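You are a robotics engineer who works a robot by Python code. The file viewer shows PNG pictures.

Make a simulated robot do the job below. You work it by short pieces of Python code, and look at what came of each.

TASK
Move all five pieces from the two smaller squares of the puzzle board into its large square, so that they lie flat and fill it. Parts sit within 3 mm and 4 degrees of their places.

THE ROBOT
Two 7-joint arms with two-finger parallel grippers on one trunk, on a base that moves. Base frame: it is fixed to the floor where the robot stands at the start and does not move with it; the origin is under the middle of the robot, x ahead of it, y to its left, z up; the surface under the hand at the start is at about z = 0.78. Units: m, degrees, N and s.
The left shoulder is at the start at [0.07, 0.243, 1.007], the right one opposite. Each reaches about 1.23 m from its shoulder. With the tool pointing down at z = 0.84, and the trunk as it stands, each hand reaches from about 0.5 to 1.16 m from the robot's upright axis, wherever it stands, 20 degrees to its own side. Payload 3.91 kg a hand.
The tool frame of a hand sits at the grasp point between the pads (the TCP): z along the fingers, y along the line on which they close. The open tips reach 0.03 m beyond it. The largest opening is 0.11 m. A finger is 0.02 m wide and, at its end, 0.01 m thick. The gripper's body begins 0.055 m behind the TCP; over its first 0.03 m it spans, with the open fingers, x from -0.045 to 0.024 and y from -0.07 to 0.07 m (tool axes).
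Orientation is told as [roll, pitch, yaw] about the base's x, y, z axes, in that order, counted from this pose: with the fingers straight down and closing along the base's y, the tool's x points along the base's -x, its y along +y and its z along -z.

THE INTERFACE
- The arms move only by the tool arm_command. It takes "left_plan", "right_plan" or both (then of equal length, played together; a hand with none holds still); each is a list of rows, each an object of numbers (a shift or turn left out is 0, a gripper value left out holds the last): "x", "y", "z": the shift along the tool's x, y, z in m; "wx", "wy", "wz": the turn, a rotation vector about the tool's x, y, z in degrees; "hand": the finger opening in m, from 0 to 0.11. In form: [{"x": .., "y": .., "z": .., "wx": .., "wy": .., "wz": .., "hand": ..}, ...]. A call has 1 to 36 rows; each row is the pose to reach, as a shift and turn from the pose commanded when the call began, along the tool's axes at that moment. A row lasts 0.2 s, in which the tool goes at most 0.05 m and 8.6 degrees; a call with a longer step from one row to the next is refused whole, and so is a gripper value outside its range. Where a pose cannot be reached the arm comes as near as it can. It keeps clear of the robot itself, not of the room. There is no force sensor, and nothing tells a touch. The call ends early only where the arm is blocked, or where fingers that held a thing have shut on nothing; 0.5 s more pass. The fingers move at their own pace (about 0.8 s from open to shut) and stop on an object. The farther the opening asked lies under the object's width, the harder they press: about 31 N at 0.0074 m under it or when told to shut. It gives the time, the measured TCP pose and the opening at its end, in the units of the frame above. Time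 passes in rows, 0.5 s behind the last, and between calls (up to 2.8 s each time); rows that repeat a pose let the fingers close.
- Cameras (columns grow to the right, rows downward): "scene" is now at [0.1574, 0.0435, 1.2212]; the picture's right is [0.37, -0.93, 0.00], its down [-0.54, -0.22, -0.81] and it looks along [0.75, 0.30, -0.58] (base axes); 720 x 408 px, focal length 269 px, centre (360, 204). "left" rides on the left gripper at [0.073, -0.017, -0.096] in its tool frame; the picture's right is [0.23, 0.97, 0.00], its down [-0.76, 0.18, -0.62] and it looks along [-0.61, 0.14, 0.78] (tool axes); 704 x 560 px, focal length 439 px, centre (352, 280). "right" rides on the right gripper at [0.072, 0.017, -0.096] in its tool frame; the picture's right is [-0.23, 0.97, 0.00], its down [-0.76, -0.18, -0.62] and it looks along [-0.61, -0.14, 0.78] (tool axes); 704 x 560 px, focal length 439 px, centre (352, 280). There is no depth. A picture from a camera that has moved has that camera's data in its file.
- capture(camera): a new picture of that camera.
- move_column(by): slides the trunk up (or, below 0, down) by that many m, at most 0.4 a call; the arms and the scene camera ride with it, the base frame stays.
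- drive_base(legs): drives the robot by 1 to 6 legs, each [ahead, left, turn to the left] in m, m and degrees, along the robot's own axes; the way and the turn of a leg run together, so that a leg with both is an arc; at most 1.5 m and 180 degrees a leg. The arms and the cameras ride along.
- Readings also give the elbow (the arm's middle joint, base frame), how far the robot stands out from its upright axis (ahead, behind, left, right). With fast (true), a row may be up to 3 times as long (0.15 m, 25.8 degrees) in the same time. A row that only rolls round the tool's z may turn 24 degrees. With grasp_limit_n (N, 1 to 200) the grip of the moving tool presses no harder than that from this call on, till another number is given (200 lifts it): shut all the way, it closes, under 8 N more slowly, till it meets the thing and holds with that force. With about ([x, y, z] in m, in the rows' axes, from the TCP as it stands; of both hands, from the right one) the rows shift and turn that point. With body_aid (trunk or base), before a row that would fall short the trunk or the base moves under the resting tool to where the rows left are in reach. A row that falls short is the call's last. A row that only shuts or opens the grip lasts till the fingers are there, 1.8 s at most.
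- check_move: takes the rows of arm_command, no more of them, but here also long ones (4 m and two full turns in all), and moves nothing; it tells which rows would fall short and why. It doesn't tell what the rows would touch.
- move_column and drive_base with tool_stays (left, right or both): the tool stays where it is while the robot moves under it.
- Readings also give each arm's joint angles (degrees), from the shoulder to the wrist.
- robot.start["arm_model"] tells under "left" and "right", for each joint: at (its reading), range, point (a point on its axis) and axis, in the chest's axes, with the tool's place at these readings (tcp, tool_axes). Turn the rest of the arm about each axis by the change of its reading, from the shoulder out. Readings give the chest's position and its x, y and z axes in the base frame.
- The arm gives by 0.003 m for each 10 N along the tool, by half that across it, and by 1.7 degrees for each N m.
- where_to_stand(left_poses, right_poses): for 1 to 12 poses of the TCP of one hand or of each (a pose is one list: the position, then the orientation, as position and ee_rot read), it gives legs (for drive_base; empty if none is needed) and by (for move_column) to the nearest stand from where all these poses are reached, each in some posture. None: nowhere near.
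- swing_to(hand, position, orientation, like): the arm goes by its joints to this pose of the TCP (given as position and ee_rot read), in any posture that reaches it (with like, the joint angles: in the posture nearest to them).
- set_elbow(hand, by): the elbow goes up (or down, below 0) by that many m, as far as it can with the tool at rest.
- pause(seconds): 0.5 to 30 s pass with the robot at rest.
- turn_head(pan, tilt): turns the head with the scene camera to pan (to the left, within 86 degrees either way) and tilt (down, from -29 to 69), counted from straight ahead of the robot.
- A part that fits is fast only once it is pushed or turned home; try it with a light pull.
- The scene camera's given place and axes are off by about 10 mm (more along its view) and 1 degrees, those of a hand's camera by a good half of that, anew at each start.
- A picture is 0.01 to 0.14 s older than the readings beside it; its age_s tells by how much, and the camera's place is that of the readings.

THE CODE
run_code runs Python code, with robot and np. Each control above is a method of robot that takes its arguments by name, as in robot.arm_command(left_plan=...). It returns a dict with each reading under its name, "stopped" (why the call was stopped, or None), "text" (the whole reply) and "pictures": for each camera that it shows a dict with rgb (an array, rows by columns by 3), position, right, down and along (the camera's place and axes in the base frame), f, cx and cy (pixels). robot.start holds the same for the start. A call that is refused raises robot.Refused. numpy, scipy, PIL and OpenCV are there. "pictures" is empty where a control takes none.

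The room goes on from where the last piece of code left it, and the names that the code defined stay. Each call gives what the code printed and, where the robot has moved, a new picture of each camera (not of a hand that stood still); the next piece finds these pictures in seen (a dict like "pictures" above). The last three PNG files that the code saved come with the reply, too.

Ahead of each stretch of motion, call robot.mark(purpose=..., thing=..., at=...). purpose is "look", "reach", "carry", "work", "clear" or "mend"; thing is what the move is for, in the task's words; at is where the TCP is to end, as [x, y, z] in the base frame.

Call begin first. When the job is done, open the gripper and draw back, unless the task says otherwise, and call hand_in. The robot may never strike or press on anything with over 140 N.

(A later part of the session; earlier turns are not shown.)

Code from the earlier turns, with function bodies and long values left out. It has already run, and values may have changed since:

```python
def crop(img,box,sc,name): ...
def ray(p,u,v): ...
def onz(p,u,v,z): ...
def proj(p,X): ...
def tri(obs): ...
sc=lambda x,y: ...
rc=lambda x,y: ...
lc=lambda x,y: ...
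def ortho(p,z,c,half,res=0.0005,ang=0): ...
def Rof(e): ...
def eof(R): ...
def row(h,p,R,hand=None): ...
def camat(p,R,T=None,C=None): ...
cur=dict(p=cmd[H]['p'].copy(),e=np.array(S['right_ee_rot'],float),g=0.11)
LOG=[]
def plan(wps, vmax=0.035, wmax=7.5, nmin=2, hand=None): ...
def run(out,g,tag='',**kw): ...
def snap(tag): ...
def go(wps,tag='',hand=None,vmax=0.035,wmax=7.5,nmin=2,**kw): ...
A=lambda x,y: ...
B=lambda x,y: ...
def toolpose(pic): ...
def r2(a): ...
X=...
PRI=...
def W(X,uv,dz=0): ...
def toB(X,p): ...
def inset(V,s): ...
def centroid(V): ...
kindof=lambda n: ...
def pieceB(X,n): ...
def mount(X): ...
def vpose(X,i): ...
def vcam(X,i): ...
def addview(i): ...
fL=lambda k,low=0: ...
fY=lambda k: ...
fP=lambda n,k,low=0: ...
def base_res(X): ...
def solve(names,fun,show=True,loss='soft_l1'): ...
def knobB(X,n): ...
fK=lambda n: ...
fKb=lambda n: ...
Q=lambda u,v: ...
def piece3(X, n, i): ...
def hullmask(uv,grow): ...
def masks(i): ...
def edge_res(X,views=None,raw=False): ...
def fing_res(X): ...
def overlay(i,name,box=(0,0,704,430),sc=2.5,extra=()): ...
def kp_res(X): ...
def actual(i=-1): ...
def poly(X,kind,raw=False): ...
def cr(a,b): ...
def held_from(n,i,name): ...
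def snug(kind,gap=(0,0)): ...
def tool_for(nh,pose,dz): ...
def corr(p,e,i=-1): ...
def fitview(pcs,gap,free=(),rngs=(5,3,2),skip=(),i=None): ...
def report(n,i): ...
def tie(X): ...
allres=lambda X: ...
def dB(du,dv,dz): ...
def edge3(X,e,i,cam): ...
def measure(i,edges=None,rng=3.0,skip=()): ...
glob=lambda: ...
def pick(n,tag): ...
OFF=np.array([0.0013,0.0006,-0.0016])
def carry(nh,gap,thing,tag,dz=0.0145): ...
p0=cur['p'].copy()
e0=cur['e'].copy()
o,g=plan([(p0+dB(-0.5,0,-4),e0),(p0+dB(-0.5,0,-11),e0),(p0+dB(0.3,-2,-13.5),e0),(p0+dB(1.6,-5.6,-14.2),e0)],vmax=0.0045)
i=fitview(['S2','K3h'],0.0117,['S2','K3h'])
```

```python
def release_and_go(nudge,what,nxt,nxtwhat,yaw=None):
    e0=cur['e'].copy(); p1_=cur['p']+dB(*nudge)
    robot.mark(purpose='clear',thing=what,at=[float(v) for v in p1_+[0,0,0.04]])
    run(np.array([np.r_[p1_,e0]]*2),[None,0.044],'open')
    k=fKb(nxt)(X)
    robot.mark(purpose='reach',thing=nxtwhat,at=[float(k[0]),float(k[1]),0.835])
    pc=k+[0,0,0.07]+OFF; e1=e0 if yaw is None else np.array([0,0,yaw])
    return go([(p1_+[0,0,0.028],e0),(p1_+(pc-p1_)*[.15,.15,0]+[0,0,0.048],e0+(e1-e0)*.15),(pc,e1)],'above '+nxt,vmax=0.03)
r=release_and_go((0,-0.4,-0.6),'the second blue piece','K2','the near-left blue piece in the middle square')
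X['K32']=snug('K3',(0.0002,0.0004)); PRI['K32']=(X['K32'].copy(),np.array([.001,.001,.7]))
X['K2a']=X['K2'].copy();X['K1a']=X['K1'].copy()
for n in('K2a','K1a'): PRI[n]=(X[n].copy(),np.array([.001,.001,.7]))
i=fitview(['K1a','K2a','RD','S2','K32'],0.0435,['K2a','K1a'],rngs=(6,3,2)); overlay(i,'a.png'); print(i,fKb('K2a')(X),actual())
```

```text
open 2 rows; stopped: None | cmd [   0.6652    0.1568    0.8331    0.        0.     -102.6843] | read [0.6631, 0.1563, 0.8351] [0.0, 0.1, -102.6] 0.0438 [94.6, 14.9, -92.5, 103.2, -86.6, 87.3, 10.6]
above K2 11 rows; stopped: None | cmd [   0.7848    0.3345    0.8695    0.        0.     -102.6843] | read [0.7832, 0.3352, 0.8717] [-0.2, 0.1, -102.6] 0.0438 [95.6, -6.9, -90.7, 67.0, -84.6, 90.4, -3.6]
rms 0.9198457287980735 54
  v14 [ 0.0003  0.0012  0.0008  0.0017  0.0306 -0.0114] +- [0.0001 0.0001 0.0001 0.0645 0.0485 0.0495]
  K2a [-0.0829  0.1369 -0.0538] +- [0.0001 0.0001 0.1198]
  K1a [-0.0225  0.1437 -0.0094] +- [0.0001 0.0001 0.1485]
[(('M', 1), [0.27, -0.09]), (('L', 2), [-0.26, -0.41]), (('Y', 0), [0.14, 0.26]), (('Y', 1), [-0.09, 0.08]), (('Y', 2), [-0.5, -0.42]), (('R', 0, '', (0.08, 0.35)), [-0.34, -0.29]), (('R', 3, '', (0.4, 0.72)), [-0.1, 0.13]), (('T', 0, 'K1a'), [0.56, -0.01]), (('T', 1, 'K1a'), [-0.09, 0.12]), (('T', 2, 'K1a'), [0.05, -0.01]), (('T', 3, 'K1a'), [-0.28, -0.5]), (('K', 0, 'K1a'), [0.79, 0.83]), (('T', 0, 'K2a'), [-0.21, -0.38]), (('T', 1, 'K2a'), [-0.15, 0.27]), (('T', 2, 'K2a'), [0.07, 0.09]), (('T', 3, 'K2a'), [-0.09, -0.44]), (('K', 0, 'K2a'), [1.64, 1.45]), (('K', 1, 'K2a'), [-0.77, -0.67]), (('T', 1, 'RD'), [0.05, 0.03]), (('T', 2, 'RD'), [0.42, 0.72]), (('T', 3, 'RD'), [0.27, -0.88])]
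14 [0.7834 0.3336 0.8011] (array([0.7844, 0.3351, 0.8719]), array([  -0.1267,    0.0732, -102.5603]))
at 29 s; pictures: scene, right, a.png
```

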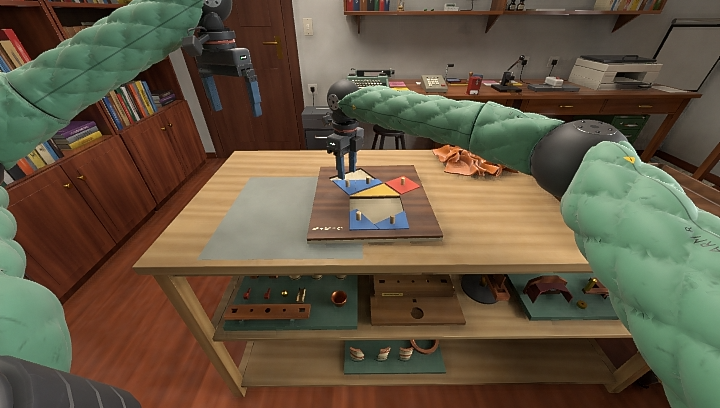

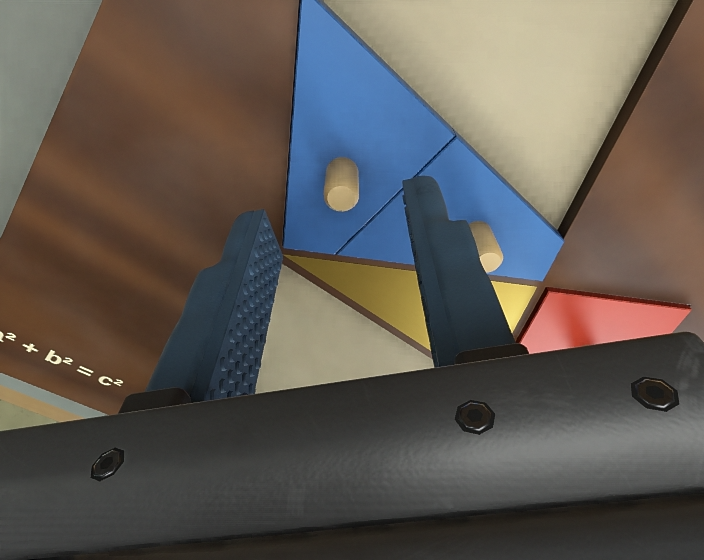

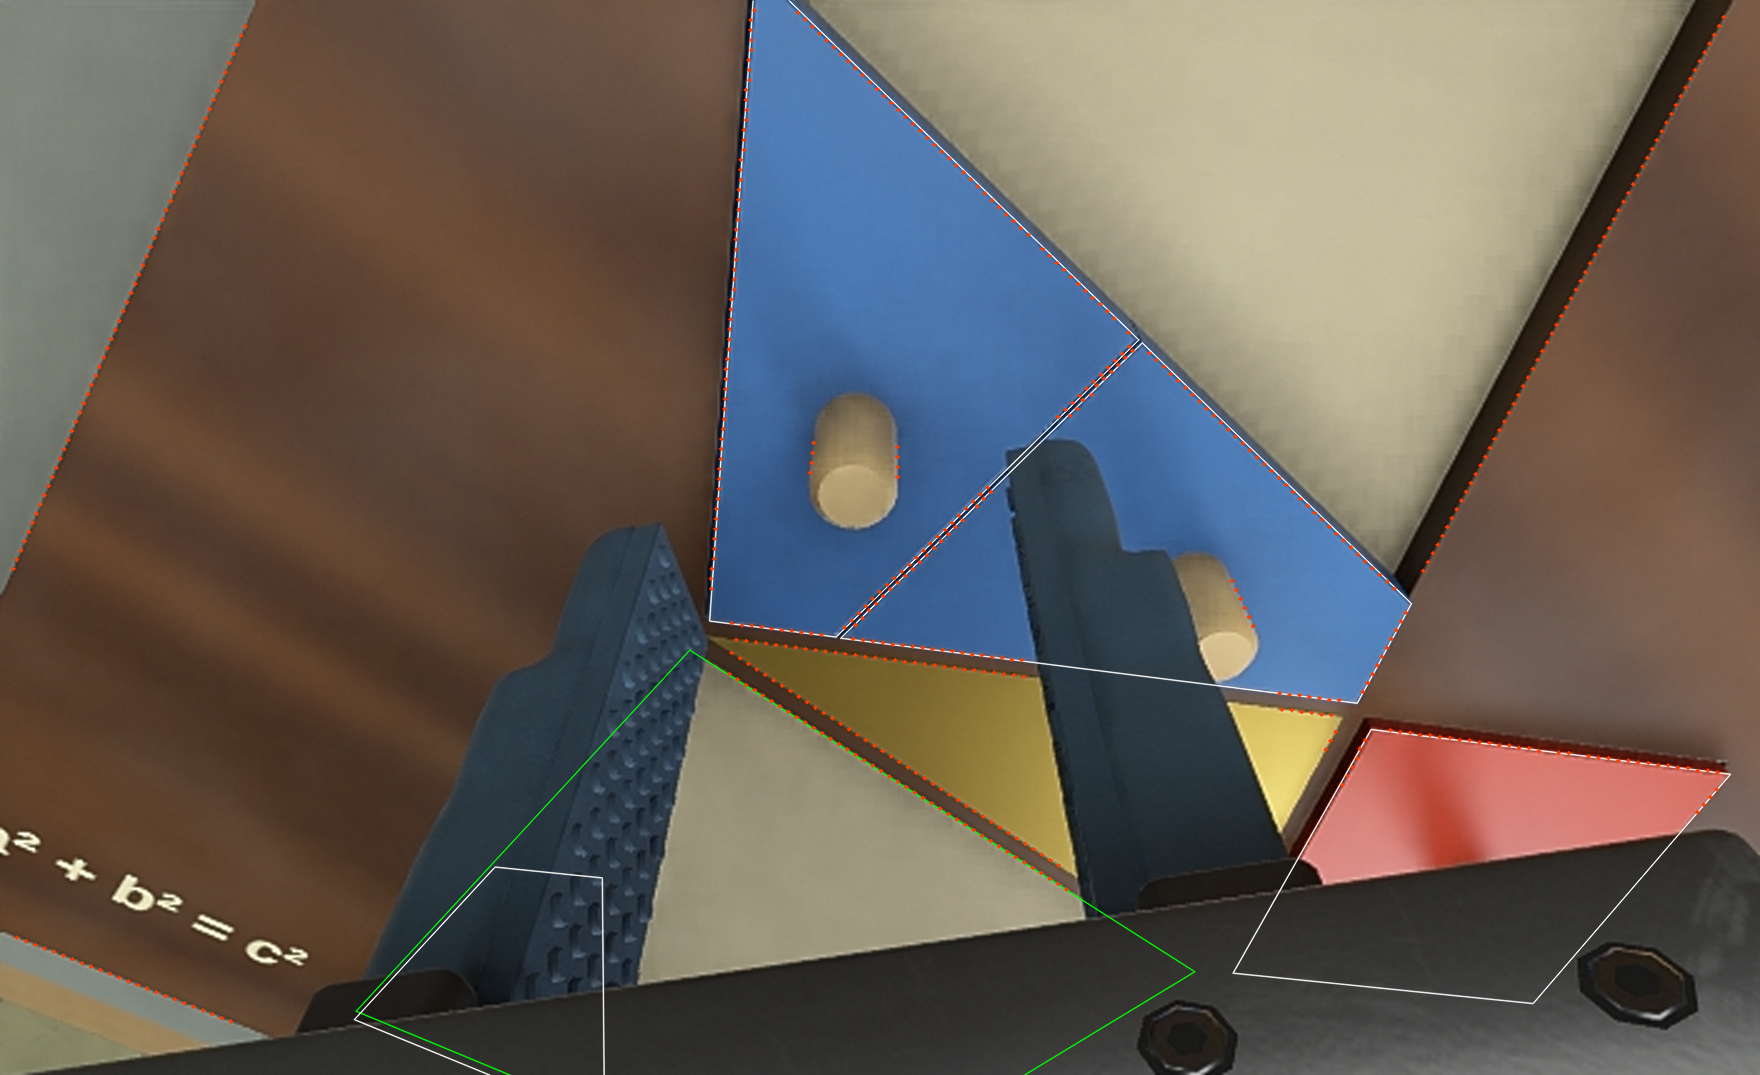

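```python
def addview(i): X['v%d'%i]=np.zeros(6); PRI['v%d'%i]=(np.zeros(6),np.array([.0009,.0009,.0005,.1,.1,.2]))
r=pick('K2a','grip K2')
X['K2g']=X['K2a'].copy()
i=fitview(['K1a','K2g','RD'],0.0125,['K2g']); held_from('K2g',i,'K2h'); overlay(i,'a.png'); ig2=i
assert 0.009<r['right_finger_gap']<0.014 and np.abs(X['K2h'][:2]).max()<0.003
r=carry('K2h',(0.0048,0.002),'the third blue piece, to the far-right corner of the large square','hover K2')
i=fitview(['S2','K32','K1a','RD','K2h'],0.0125,['K2h','S2','K32'],rngs=(6,3,2)); report('K2h',i); report('S2',i); report('K32',i); overlay(i,'b.png')
```

```text
grip K2 6 rows; stopped: None | cmd [   0.7836    0.3331    0.8327    0.        0.     -102.6843] | read [0.782, 0.3315, 0.8354] [-0.1, 0.0, -102.6] 0.0118 [93.7, -6.6, -92.2, 67.8, -86.0, 88.5, -3.2]
rms 0.7217240561536025 40
  v15 [ 0.0002 -0.0002  0.0001  0.0604 -0.0301  0.0396] +- [0.0001 0.0001 0.0001 0.0772 0.0727 0.0695]
  K2g [-0.0834  0.1363 -0.0231] +- [0.0001 0.0001 0.1209]
[(('M', 1), [0.2, 0.21]), (('L', 2), [-0.53, -0.48]), (('L', 3), [-0.03, -0.21]), (('Y', 0), [0.12, 0.15]), (('Y', 2), [-0.42, -0.36]), (('R', 3, '', (0.39, 0.48)), [0.2, 0.03]), (('T', 0, 'K1a'), [-0.1, 0.16]), (('T', 1, 'K1a'), [-0.12, 0.13]), (('T', 2, 'K1a'), [0.16, 0.26]), (('T', 3, 'K1a'), [-0.44, -0.63]), (('B', 3, 'K1a'), [-0.29, -0.22]), (('K', 0, 'K1a'), [0.61, 0.75]), (('K', 1, 'K1a'), [-0.34, -0.26]), (('T', 0, 'K2g'), [-0.59, -0.84]), (('T', 1, 'K2g'), [-0.2, -0.01]), (('T', 3, 'K2g'), [-0.04, -0.24]), (('B', 0, 'K2g'), [-0.4, -0.36])]
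K2h [ 0.0004 -0.0004  0.0341 -0.0708 -0.0058 36.565 ]
hover K2 11 rows; stopped: None | cmd [   0.7476    0.1786    0.848     0.        0.     -102.6611] | read [0.7457, 0.1793, 0.8486] [0.0, -0.1, -102.5] 0.0118 [94.5, 11.0, -91.5, 90.2, -85.9, 89.0, 1.6]
rms 1.1829568172654907 64
  v16 [-0.0001  0.0002 -0.0016 -0.0403 -0.0342  0.0043] +- [0.0001 0.0002 0.0002 0.0835 0.0649 0.0548]
  K2h [ 0.0002 -0.0005  0.0342 -0.1942  0.0287 36.5357] +- [0.0001 0.0001 0.0002 0.2543 0.2705 0.113 ]
  S2 [-0.0477 -0.0406 -0.1297] +- [0.0003 0.0002 0.2037]
  K32 [ 0.0413 -0.048   0.0375] +- [0.0002 0.0002 0.3487]
[(('L', 2), [-0.03, -0.35]), (('Y', 0), [0.64, 0.65]), (('Y', 1), [-0.12, -0.14]), (('R', 0, '', (0.43, 0.92)), [-0.43, -0.01]), (('R', 1, '', (0.06, 0.58)), [-0.45, 0.39]), (('T', 0, 'S2'), [0.12, 0.08]), (('T', 1, 'S2'), [0.99, 1.39]), (('T', 2, 'S2'), [-0.45, -0.4]), (('B', 1, 'S2'), [0.66, 0.65]), (('B', 2, 'S2'), [-0.37, -0.37]), (('K', 0, 'S2'), [-0.06, -0.2]), (('T', 1, 'K32'), [1.15, 1.6]), (('T', 2, 'K32'), [0.26, 0.41]), (('T', 3, 'K32'), [0.13, 0.13]), (('B', 1, 'K32'), [0.54, 0.12]), (('K', 0, 'K32'), [0.84, 0.8]), (('K', 1, 'K32'), [-0.43, -0.3]), (('T', 0, 'RD'), [-0.62, 0.01]), (('T', 3, 'RD'), [-1.63, -1.36]), (('K', 1, 'RD'), [-0.17, -0.18]), (('T', 0, 'K2h'), [-0.09, -0.25]), (('T', 1, 'K2h'), [-0.09, -0.07]), (('T', 3, 'K2h'), [-0.1, -0.11])]
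K2h turn -0.09 bottom above floor mm [13.03 13.05 13.51 13.43]
   wall gaps (u,v) mm of O, acute, obtuse: [[4.86, 1.87], [78.06, 1.75], [4.98, 75.4]]
S2 turn -0.13 bottom above floor mm [0. 0. 0. 0.]
   wall gaps (u,v) mm of O, acute, obtuse: [[0.37, 0.85], [73.57, 0.69], [0.53, 74.38]]
K32 turn 0.04 bottom above floor mm [0. 0. 0. 0.]
   wall gaps (u,v) mm of O, acute, obtuse: [[-0.01, 0.13], [0.03, 73.33], [73.52, 0.08]]
at 33 s; pictures: scene, right, a.png, b.png
```

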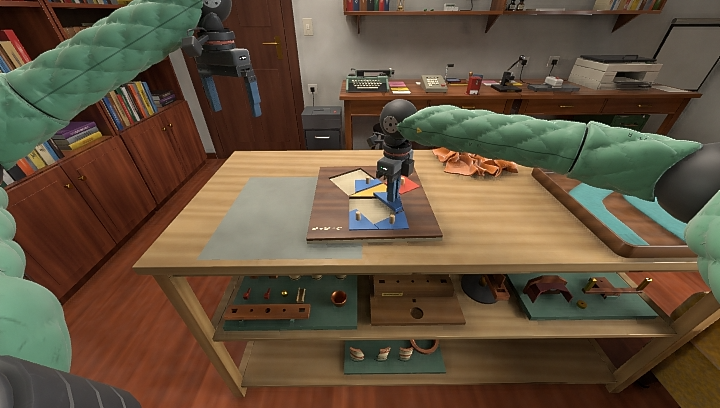

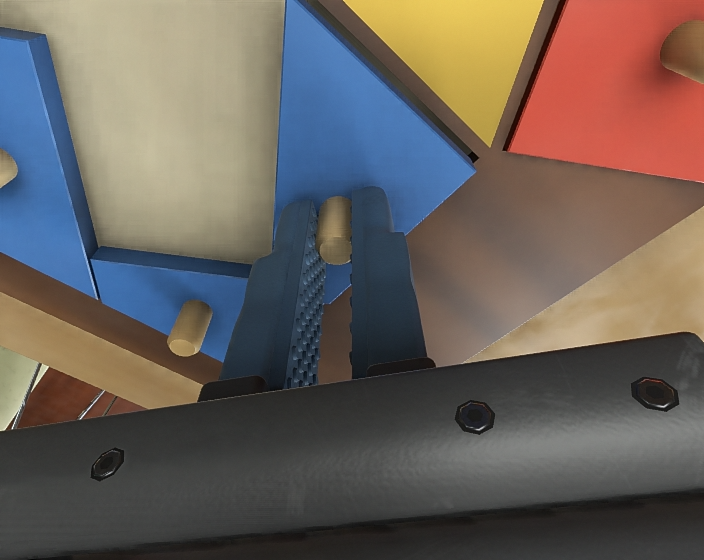

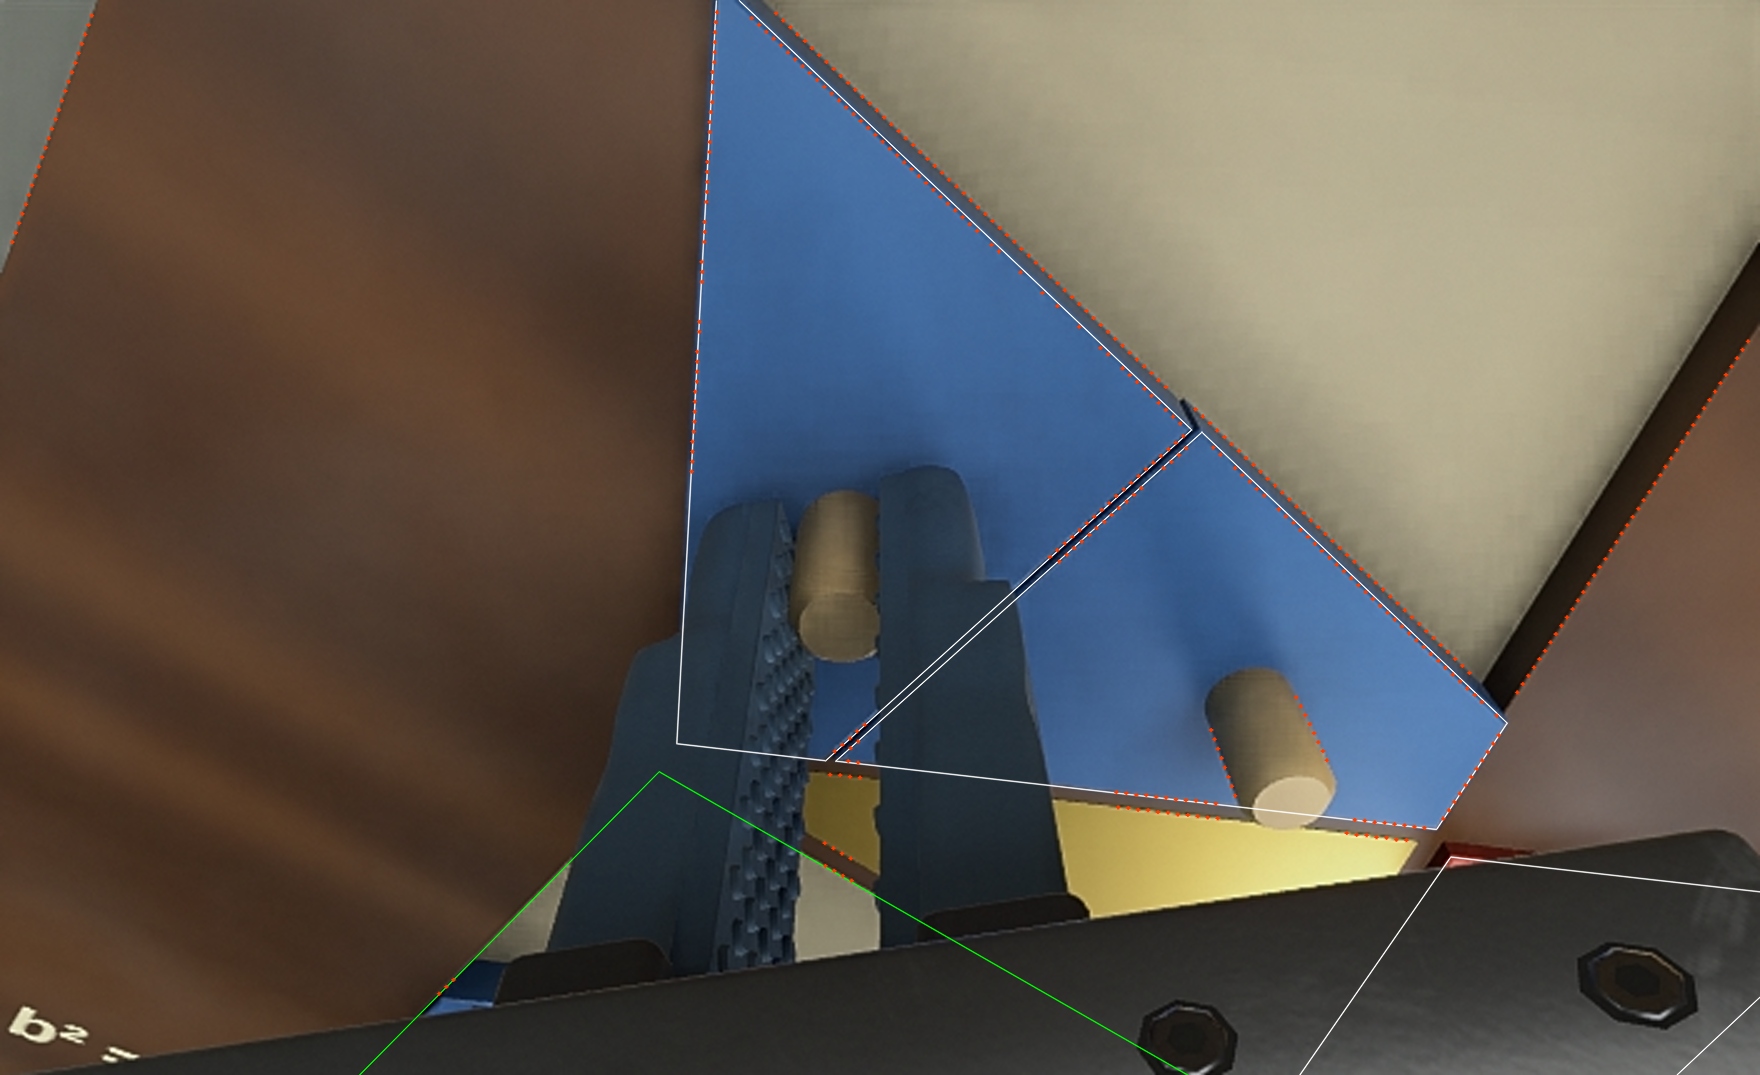

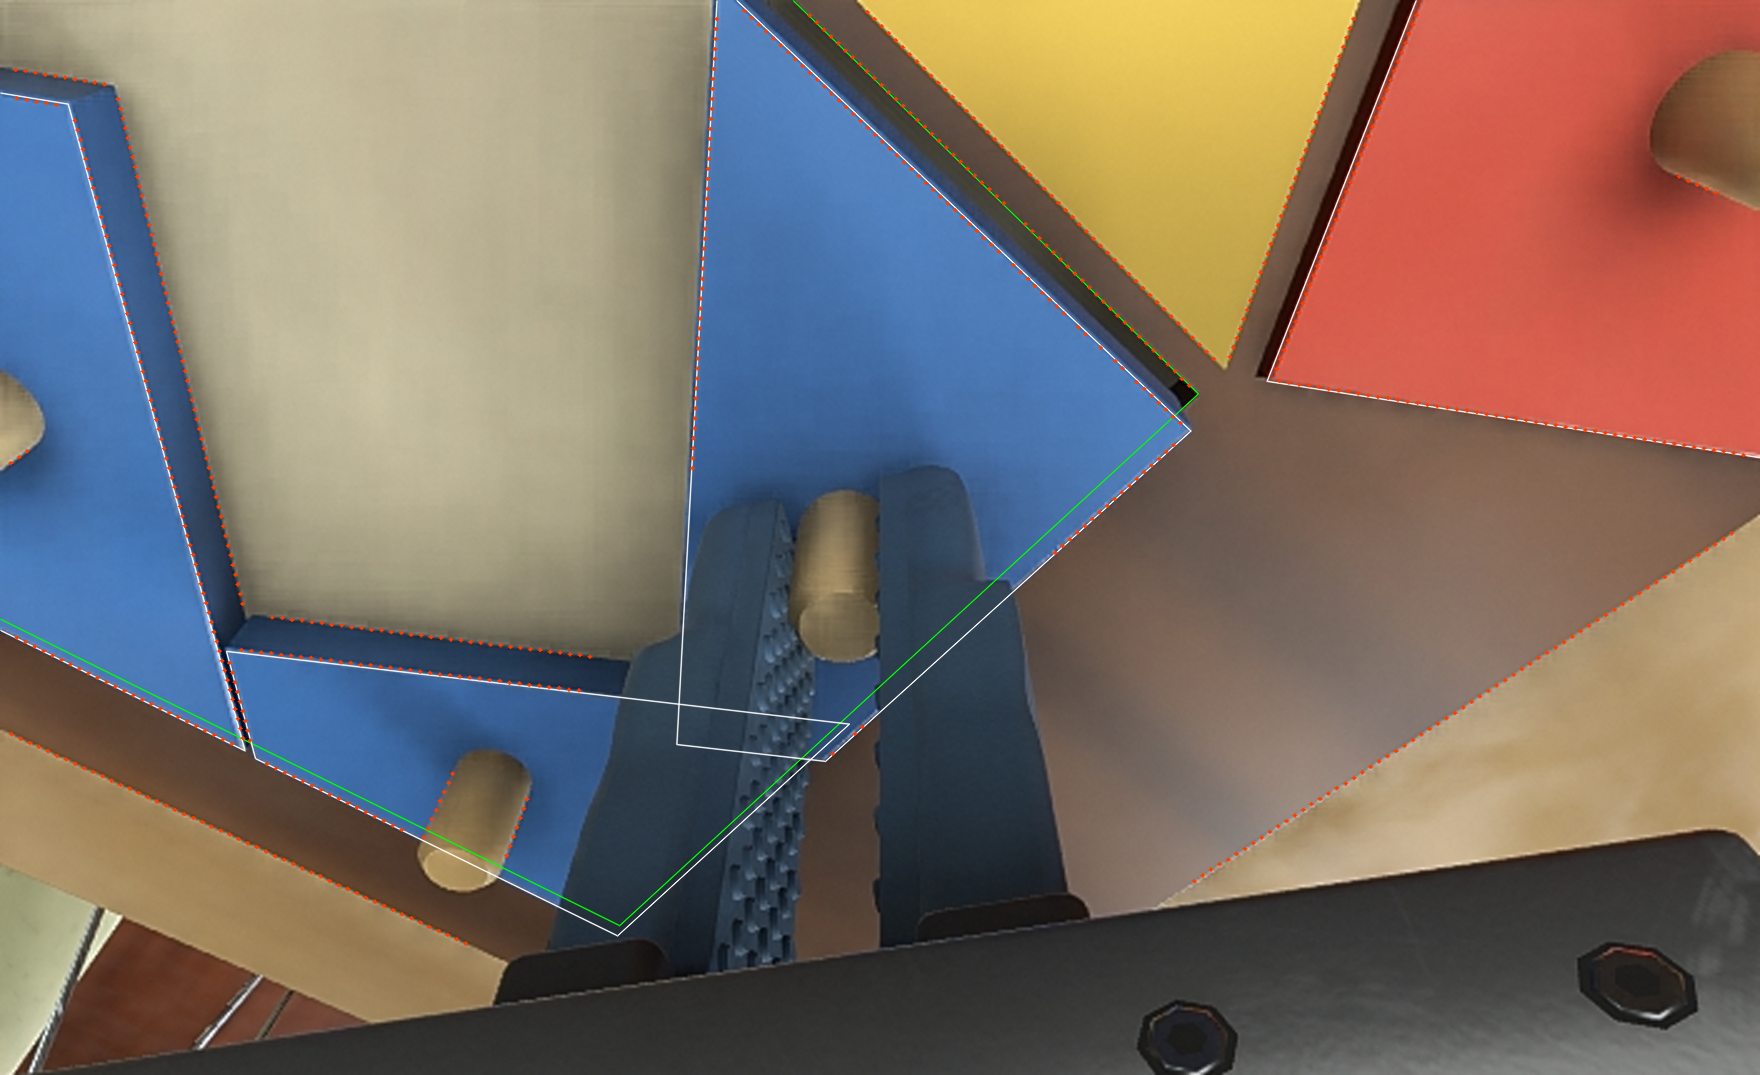

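```python
p0=cur['p'].copy();e0=cur['e'].copy()
o,g=plan([(p0+dB(0,0.2,-4),e0),(p0+dB(0,0.2,-9.5),e0),(p0+dB(2,0.9,-12),e0),(p0+dB(5.3,2.2,-12.5),e0)],vmax=0.0045)
r=run(o,g,'down K2')
i=fitview(['S2','K32','K1a','RD','K2h'],0.0125,['K2h','S2','K32']); report('K2h',i); report('S2',i); report('K32',i); overlay(i,'a.png')
```

```text
down K2 6 rows; stopped: None | cmd [   0.7518    0.1747    0.8355    0.        0.     -102.6611] | read [0.7497, 0.1743, 0.8371] [-0.3, -0.1, -102.5] 0.0118 [93.9, 11.3, -91.9, 90.0, -86.4, 88.5, 1.0]
rms 1.2442473520976614 56
  v17 [-0.0004  0.0001 -0.0001 -0.1206 -0.0142 -0.1158] +- [0.0001 0.0002 0.0002 0.096  0.0615 0.057 ]
  K2h [ 0.0002 -0.0005  0.0342 -0.2209  0.027  36.5106] +- [0.0001 0.0001 0.0002 0.2577 0.2714 0.1152]
  S2 [-0.0477 -0.0407  0.0512] +- [0.0003 0.0003 0.2038]
  K32 [ 0.0412 -0.048  -0.0712] +- [0.0002 0.0002 0.3055]
[(('Y', 0), [0.21, 0.51]), (('Y', 1), [-0.15, -0.05]), (('R', 0, '', (0.47, 0.85)), [-0.47, -0.07]), (('R', 1, '', (0.12, 0.57)), [-0.71, 0.21]), (('T', 0, 'S2'), [-0.1, 0.09]), (('T', 1, 'S2'), [0.56, 1.63]), (('B', 1, 'S2'), [1.12, 0.43]), (('T', 1, 'K32'), [1.29, 1.76]), (('T', 2, 'K32'), [0.31, 0.46]), (('T', 3, 'K32'), [0.06, 0.21]), (('B', 1, 'K32'), [0.45, 0.1]), (('K', 0, 'K32'), [0.94, 0.88]), (('K', 1, 'K32'), [-0.43, -0.28]), (('T', 0, 'RD'), [-0.69, 0.01]), (('T', 3, 'RD'), [-1.91, -1.45]), (('K', 1, 'RD'), [-0.15, -0.18]), (('T', 0, 'K2h'), [-0.14, -0.25]), (('T', 1, 'K2h'), [-0.1, -0.08]), (('T', 3, 'K2h'), [-0.11, -0.14])]
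K2h turn -0.13 bottom above floor mm [1.64 1.85 2.35 2.2 ]
   wall gaps (u,v) mm of O, acute, obtuse: [[0.09, 0.46], [73.29, 0.29], [0.26, 73.99]]
S2 turn 0.05 bottom above floor mm [0. 0. 0. 0.]
   wall gaps (u,v) mm of O, acute, obtuse: [[0.49, 0.66], [73.69, 0.72], [0.42, 74.19]]
K32 turn -0.07 bottom above floor mm [0. 0. 0. 0.]
   wall gaps (u,v) mm of O, acute, obtuse: [[0.2, 0.05], [0.11, 73.25], [73.73, 0.14]]
at 35 s; pictures: scene, right, a.png
```

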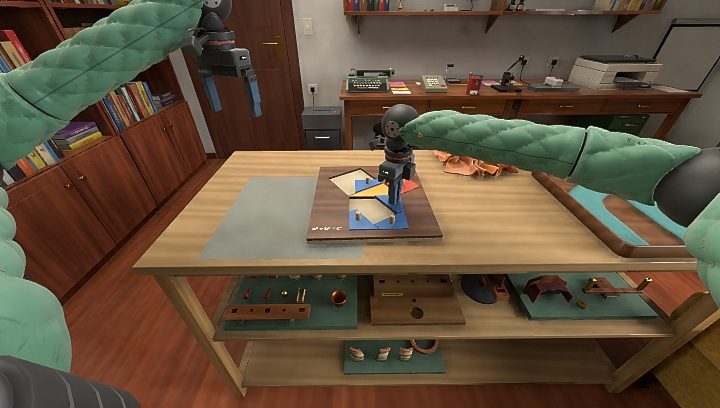

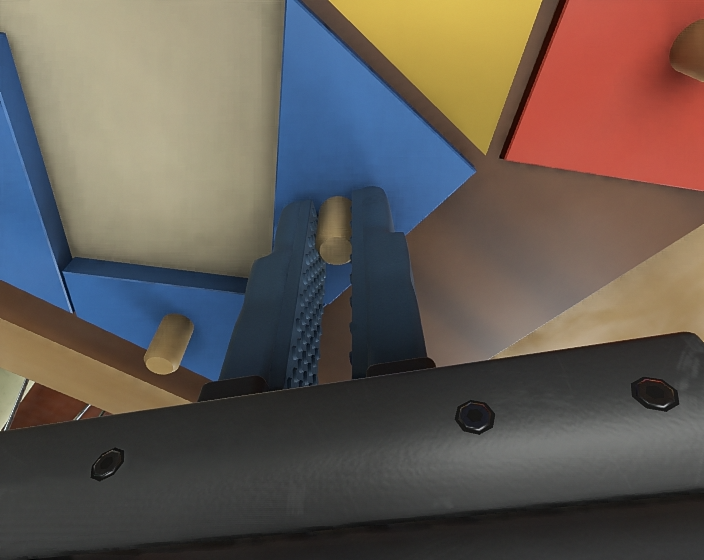

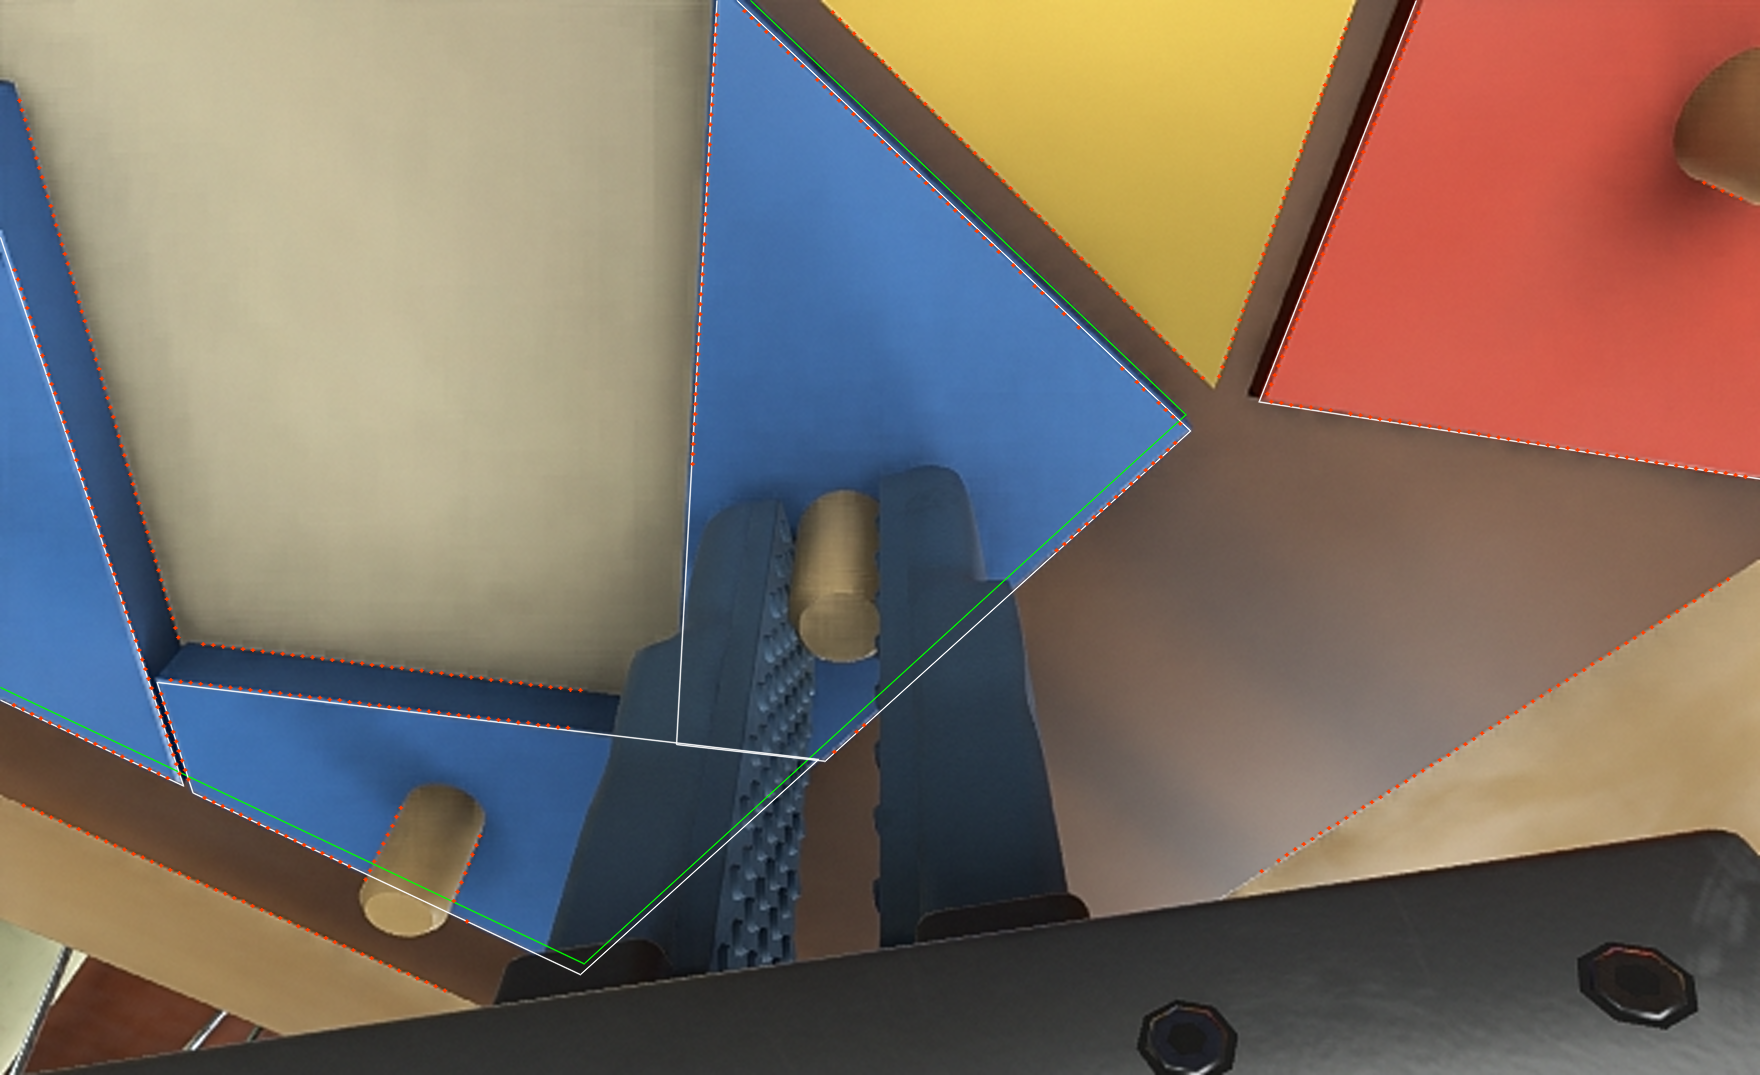

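```python
r=release_and_go((0,0.2,-1.9),'the third blue piece','K1a','the last blue piece in the middle square')
X['K22']=snug('K2',(0.0002,0.0003)); PRI['K22']=(X['K22'].copy(),np.array([.001,.001,.7]))
X['K1b']=X['K1a'].copy(); PRI['K1b']=(X['K1b'].copy(),np.array([.001,.001,.7]))
i=fitview(['S2','K32','RD','K22'],0.0438,['K22'],i=len(LOG)-2); report('K22',i)
i=fitview(['K1b','RD','S2','K32','K22'],0.0435,['K1b','K22'],rngs=(6,3,2)); report('K22',i); overlay(i,'a.png'); print(i,fKb('K1b')(X),actual())
```

```text
open 2 rows; stopped: None | cmd [   0.752     0.1748    0.8336    0.        0.     -102.6611] | read [0.7515, 0.1737, 0.835] [0.0, 0.1, -102.3] 0.0439 [93.8, 11.4, -92.1, 90.2, -86.9, 88.2, 1.1]
above K1a 8 rows; stopped: None | cmd [   0.8263    0.2825    0.8695    0.        0.     -102.6611] | read [0.8255, 0.2814, 0.8716] [0.0, 0.1, -102.3] 0.0439 [95.7, -2.8, -91.2, 66.6, -84.7, 90.3, -8.2]
rms 1.3434112836788943 53
  v18 [-0.0001  0.0008 -0.001  -0.0298  0.0323 -0.1126] +- [0.0001 0.0001 0.0001 0.0682 0.0486 0.0345]
  K22 [ 0.0482  0.0414 -0.1331] +- [0.0001 0.0001 0.0963]
[(('Y', 0), [0.24, 0.54]), (('Y', 1), [-0.23, -0.08]), (('R', 0, '', (0.48, 0.82)), [-0.58, -0.37]), (('R', 1, '', (0.14, 0.57)), [-0.6, -0.01]), (('T', 0, 'S2'), [-0.12, -0.0]), (('T', 1, 'S2'), [0.64, 1.47]), (('B', 1, 'S2'), [1.16, 0.57]), (('T', 0, 'K32'), [0.4, 0.41]), (('T', 1, 'K32'), [1.44, 1.93]), (('T', 2, 'K32'), [0.23, 0.36]), (('T', 3, 'K32'), [-0.03, 0.08]), (('B', 1, 'K32'), [0.23, 0.02]), (('K', 1, 'K32'), [-0.53, -0.47]), (('T', 0, 'RD'), [-0.72, 0.06]), (('T', 3, 'RD'), [-1.88, -1.39]), (('K', 1, 'RD'), [-0.02, -0.07]), (('T', 0, 'K22'), [0.43, 0.53]), (('T', 1, 'K22'), [-0.02, 0.22]), (('T', 2, 'K22'), [0.58, 0.67]), (('T', 3, 'K22'), [0.02, -0.1]), (('K', 0, 'K22'),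 [0.54, 0.4]), (('K', 1, 'K22'), [0.21, 0.15])]
K22 turn -0.13 bottom above floor mm [0. 0. 0. 0.]
   wall gaps (u,v) mm of O, acute, obtuse: [[-0.1, -0.01], [73.1, -0.18], [0.07, 73.53]]
rms 0.7099428156737738 72
  v19 [-0.0007  0.0004 -0.0004 -0.0863  0.0398  0.0123] +- [0.0001 0.0001 0.0001 0.0518 0.0345 0.0278]
  K1b [-0.0224  0.1436 -0.0803] +- [0.0001 0.0001 0.1225]
  K22 [ 0.0483  0.0416 -0.1331] +- [0.0003 0.0003 0.4651]
[(('M', 0), [0.0, -0.03]), (('M', 1), [-0.01, -0.11]), (('L', 2), [-0.51, -0.5]), (('L', 3), [-0.17, 0.49]), (('M', 3), [-0.13, -0.11]), (('Y', 0), [0.07, 0.22]), (('Y', 1), [0.11, 0.09]), (('Y', 2), [-0.54, -0.54]), (('R', 0, '', (0.3, 0.49)), [-0.41, -0.34]), (('R', 1, '', (0.39, 0.86)), [-0.24, -0.03]), (('T', 0, 'K1b'), [0.07, -0.15]), (('T', 1, 'K1b'), [-0.23, 0.0]), (('T', 3, 'K1b'), [-0.28, -0.59]), (('B', 3, 'K1b'), [-0.12, 0.03]), (('K', 0, 'K1b'), [0.68, 0.59]), (('K', 1, 'K1b'), [0.33, 0.16]), (('T', 0, 'RD'), [-0.2, -0.17]), (('T', 1, 'RD'), [-0.07, 0.09]), (('T', 2, 'RD'), [0.63, 0.78]), (('T', 3, 'RD'), [-0.21, -0.32]), (('T', 0, 'S2'), [0.08, 0.2]), (('T', 1, 'S2'), [-0.54, -0.35]), (('T', 2, 'S2'), [0.87, 1.23]), (('T', 3, 'S2'), [0.24, -0.07]), (('B', 1, 'S2'), [0.07, -0.06]), (('B', 2, 'S2'), [0.41, 0.39]), (('K', 0, 'S2'), [0.03, -0.05]), (('K', 1, 'S2'), [0.34, 0.36]), (('T', 0, 'K22'), [0.07, 0.05]), (('T', 3, 'K22'), [-0.06, 0.12])]
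K22 turn -0.13 bottom above floor mm [0. 0. 0. 0.]
   wall gaps (u,v) mm of O, acute, obtuse: [[-0.22, -0.21], [72.98, -0.38], [-0.05, 73.32]]
19 [0.8249 0.2818 0.8011] (array([0.827 , 0.2815, 0.8714]), array([   0.0345,   -0.0118, -102.4282]))
at 38 s; pictures: scene, right, a.png
```

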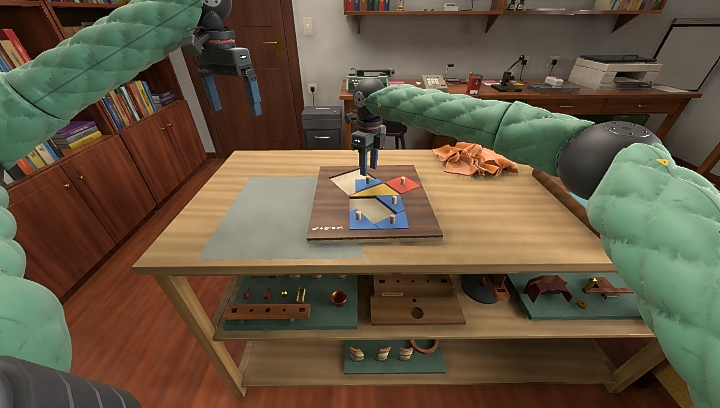

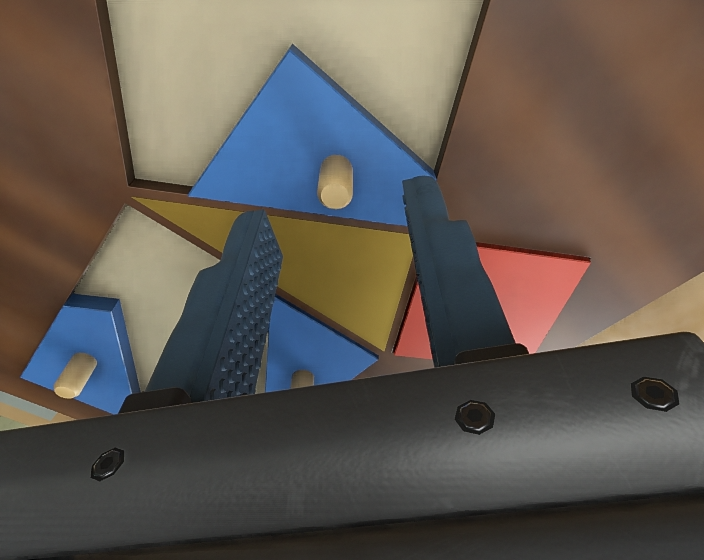

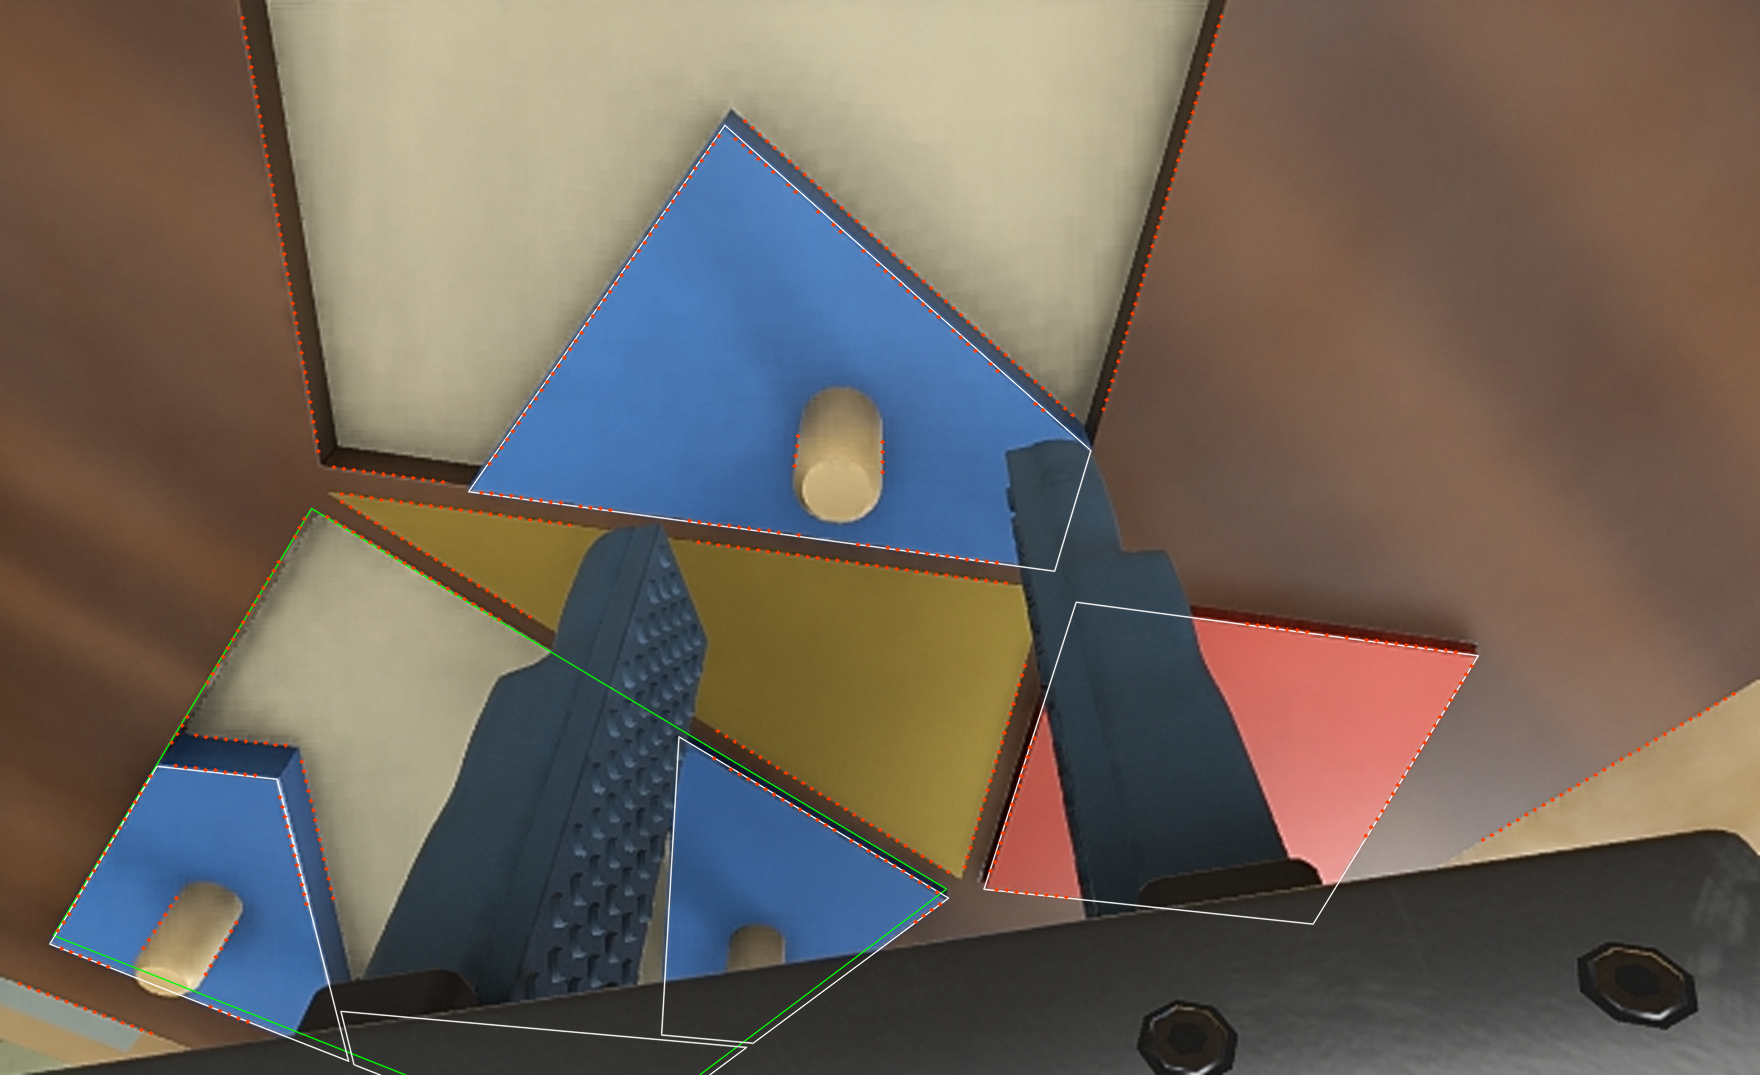

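```python
def pick(n,tag):
    k=fKb(n)(X); pa,ea=actual()
    tgt=cur['p']+(k+[0,0,0.034]-pa)
    o,g=plan([(tgt,cur['e'])],vmax=0.015)
    return run(np.r_[o,o[-1:]],g+[0.0],tag)
r=pick('K1b','grip K1')
X['K1g']=X['K1b'].copy()
i=fitview(['K1g','RD','S2','K32','K22'],0.0125,['K1g']); held_from('K1g',i,'K1h'); ig1=i
assert 0.009<r['right_finger_gap']<0.014 and np.abs(X['K1h'][:2]).max()<0.003
r=carry('K1h',(0.0007,0.0007),'the last blue piece, to the far-left corner of the large square','hover K1')
i=fitview(['S2','K32','K22','RD','K1h'],0.0125,['K1h'],rngs=(6,3,2)); report('K1h',i); overlay(i,'b.png')
```

```text
grip K1 6 rows; stopped: None | cmd [   0.8242    0.2828    0.8332    0.        0.     -102.6611] | read [0.8232, 0.282, 0.836] [0.1, 0.1, -102.3] 0.0115 [93.8, -2.7, -92.5, 67.4, -86.1, 88.4, -7.5]
rms 1.0354134343007737 46
  v20 [-0.0006 -0.0006 -0.0005 -0.0351  0.0401 -0.0391] +- [0.0001 0.0001 0.0001 0.0563 0.0543 0.0324]
  K1g [-0.0232  0.1425 -0.1333] +- [0.0001 0.0001 0.1168]
[(('M', 0), [0.21, 0.1]), (('M', 1), [0.15, -0.09]), (('L', 2), [-0.46, -0.61]), (('L', 3), [0.27, 0.35]), (('M', 3), [-0.15, -0.08]), (('Y', 0), [0.09, 0.25]), (('Y', 2), [-0.74, -0.59]), (('T', 0, 'K1g'), [0.07, -0.25]), (('T', 1, 'K1g'), [-0.06, 0.16]), (('T', 2, 'K1g'), [-0.11, -0.06]), (('T', 3, 'K1g'), [0.89, 0.84]), (('B', 3, 'K1g'), [0.35, 0.63]), (('T', 1, 'RD'), [0.12, 0.14]), (('T', 2, 'RD'), [0.38, 0.87]), (('T', 3, 'RD'), [-0.73, -1.06]), (('T', 1, 'S2'), [-0.54, -0.35]), (('T', 2, 'S2'), [1.35, 1.65]), (('T', 3, 'S2'), [0.25, 0.23]), (('B', 1, 'S2'), [0.25, 0.06]), (('B', 2, 'S2'), [0.15, 0.1])]
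K1h [-0.001  -0.0002  0.0343 -0.2    -0.1211 36.481 ]
hover K1 9 rows; stopped: None | cmd [   0.7313    0.2606    0.8483    0.        0.     -102.5279] | read [0.7293, 0.2601, 0.8499] [-0.1, 0.0, -102.3] 0.0115 [94.9, 3.0, -91.7, 84.8, -85.5, 88.7, 4.1]
rms 1.3647383007600737 58
  v21 [ 0.0003 -0.0006  0.0008 -0.1454  0.1094 -0.0083] +- [0.0001 0.0001 0.0001 0.0859 0.0471 0.0403]
  K1h [-0.0005 -0.0005  0.0343 -0.4434 -0.3471 36.4538] +- [0.0001 0.0001 0.0002 0.2077 0.2933 0.1586]
[(('M', 0), [-0.59, -1.06]), (('L', 2), [-0.69, -1.12]), (('M', 3), [-1.77, -1.75]), (('Y', 0), [-0.34, -0.23]), (('Y', 1), [0.27, -0.15]), (('Y', 2), [-0.07, -0.19]), (('R', 0, '', (0.2, 0.61)), [-0.49, -0.2]), (('T', 0, 'S2'), [-0.02, 0.13]), (('T', 1, 'S2'), [-0.17, -0.09]), (('T', 3, 'S2'), [0.49, 0.39]), (('K', 0, 'S2'), [-0.09, -0.23]), (('K', 1, 'S2'), [0.68, 0.64]), (('B', 1, 'K32'), [0.62, 0.58]), (('T', 0, 'K22'), [-0.49, 0.15]), (('T', 3, 'K22'), [-0.03, -0.25]), (('K', 0, 'K22'), [0.25, 0.3]), (('T', 0, 'RD'), [-0.98, -0.68]), (('T', 3, 'RD'), [-1.42, -1.34]), (('T', 0, 'K1h'), [0.44, 0.07]), (('T', 1, 'K1h'), [-0.11, 0.41]), (('T', 2, 'K1h'), [-0.27, 0.05]), (('T', 3, 'K1h'), [0.7, 0.68]), (('B', 3, 'K1h'), [0.24, 0.5])]
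K1h turn -0.08 bottom above floor mm [12.99 13.9  13.44 13.16]
   wall gaps (u,v) mm of O, acute, obtuse: [[0.11, 1.25], [0.01, 74.44], [73.64, 1.35]]
at 42 s; pictures: scene, right, b.png
```

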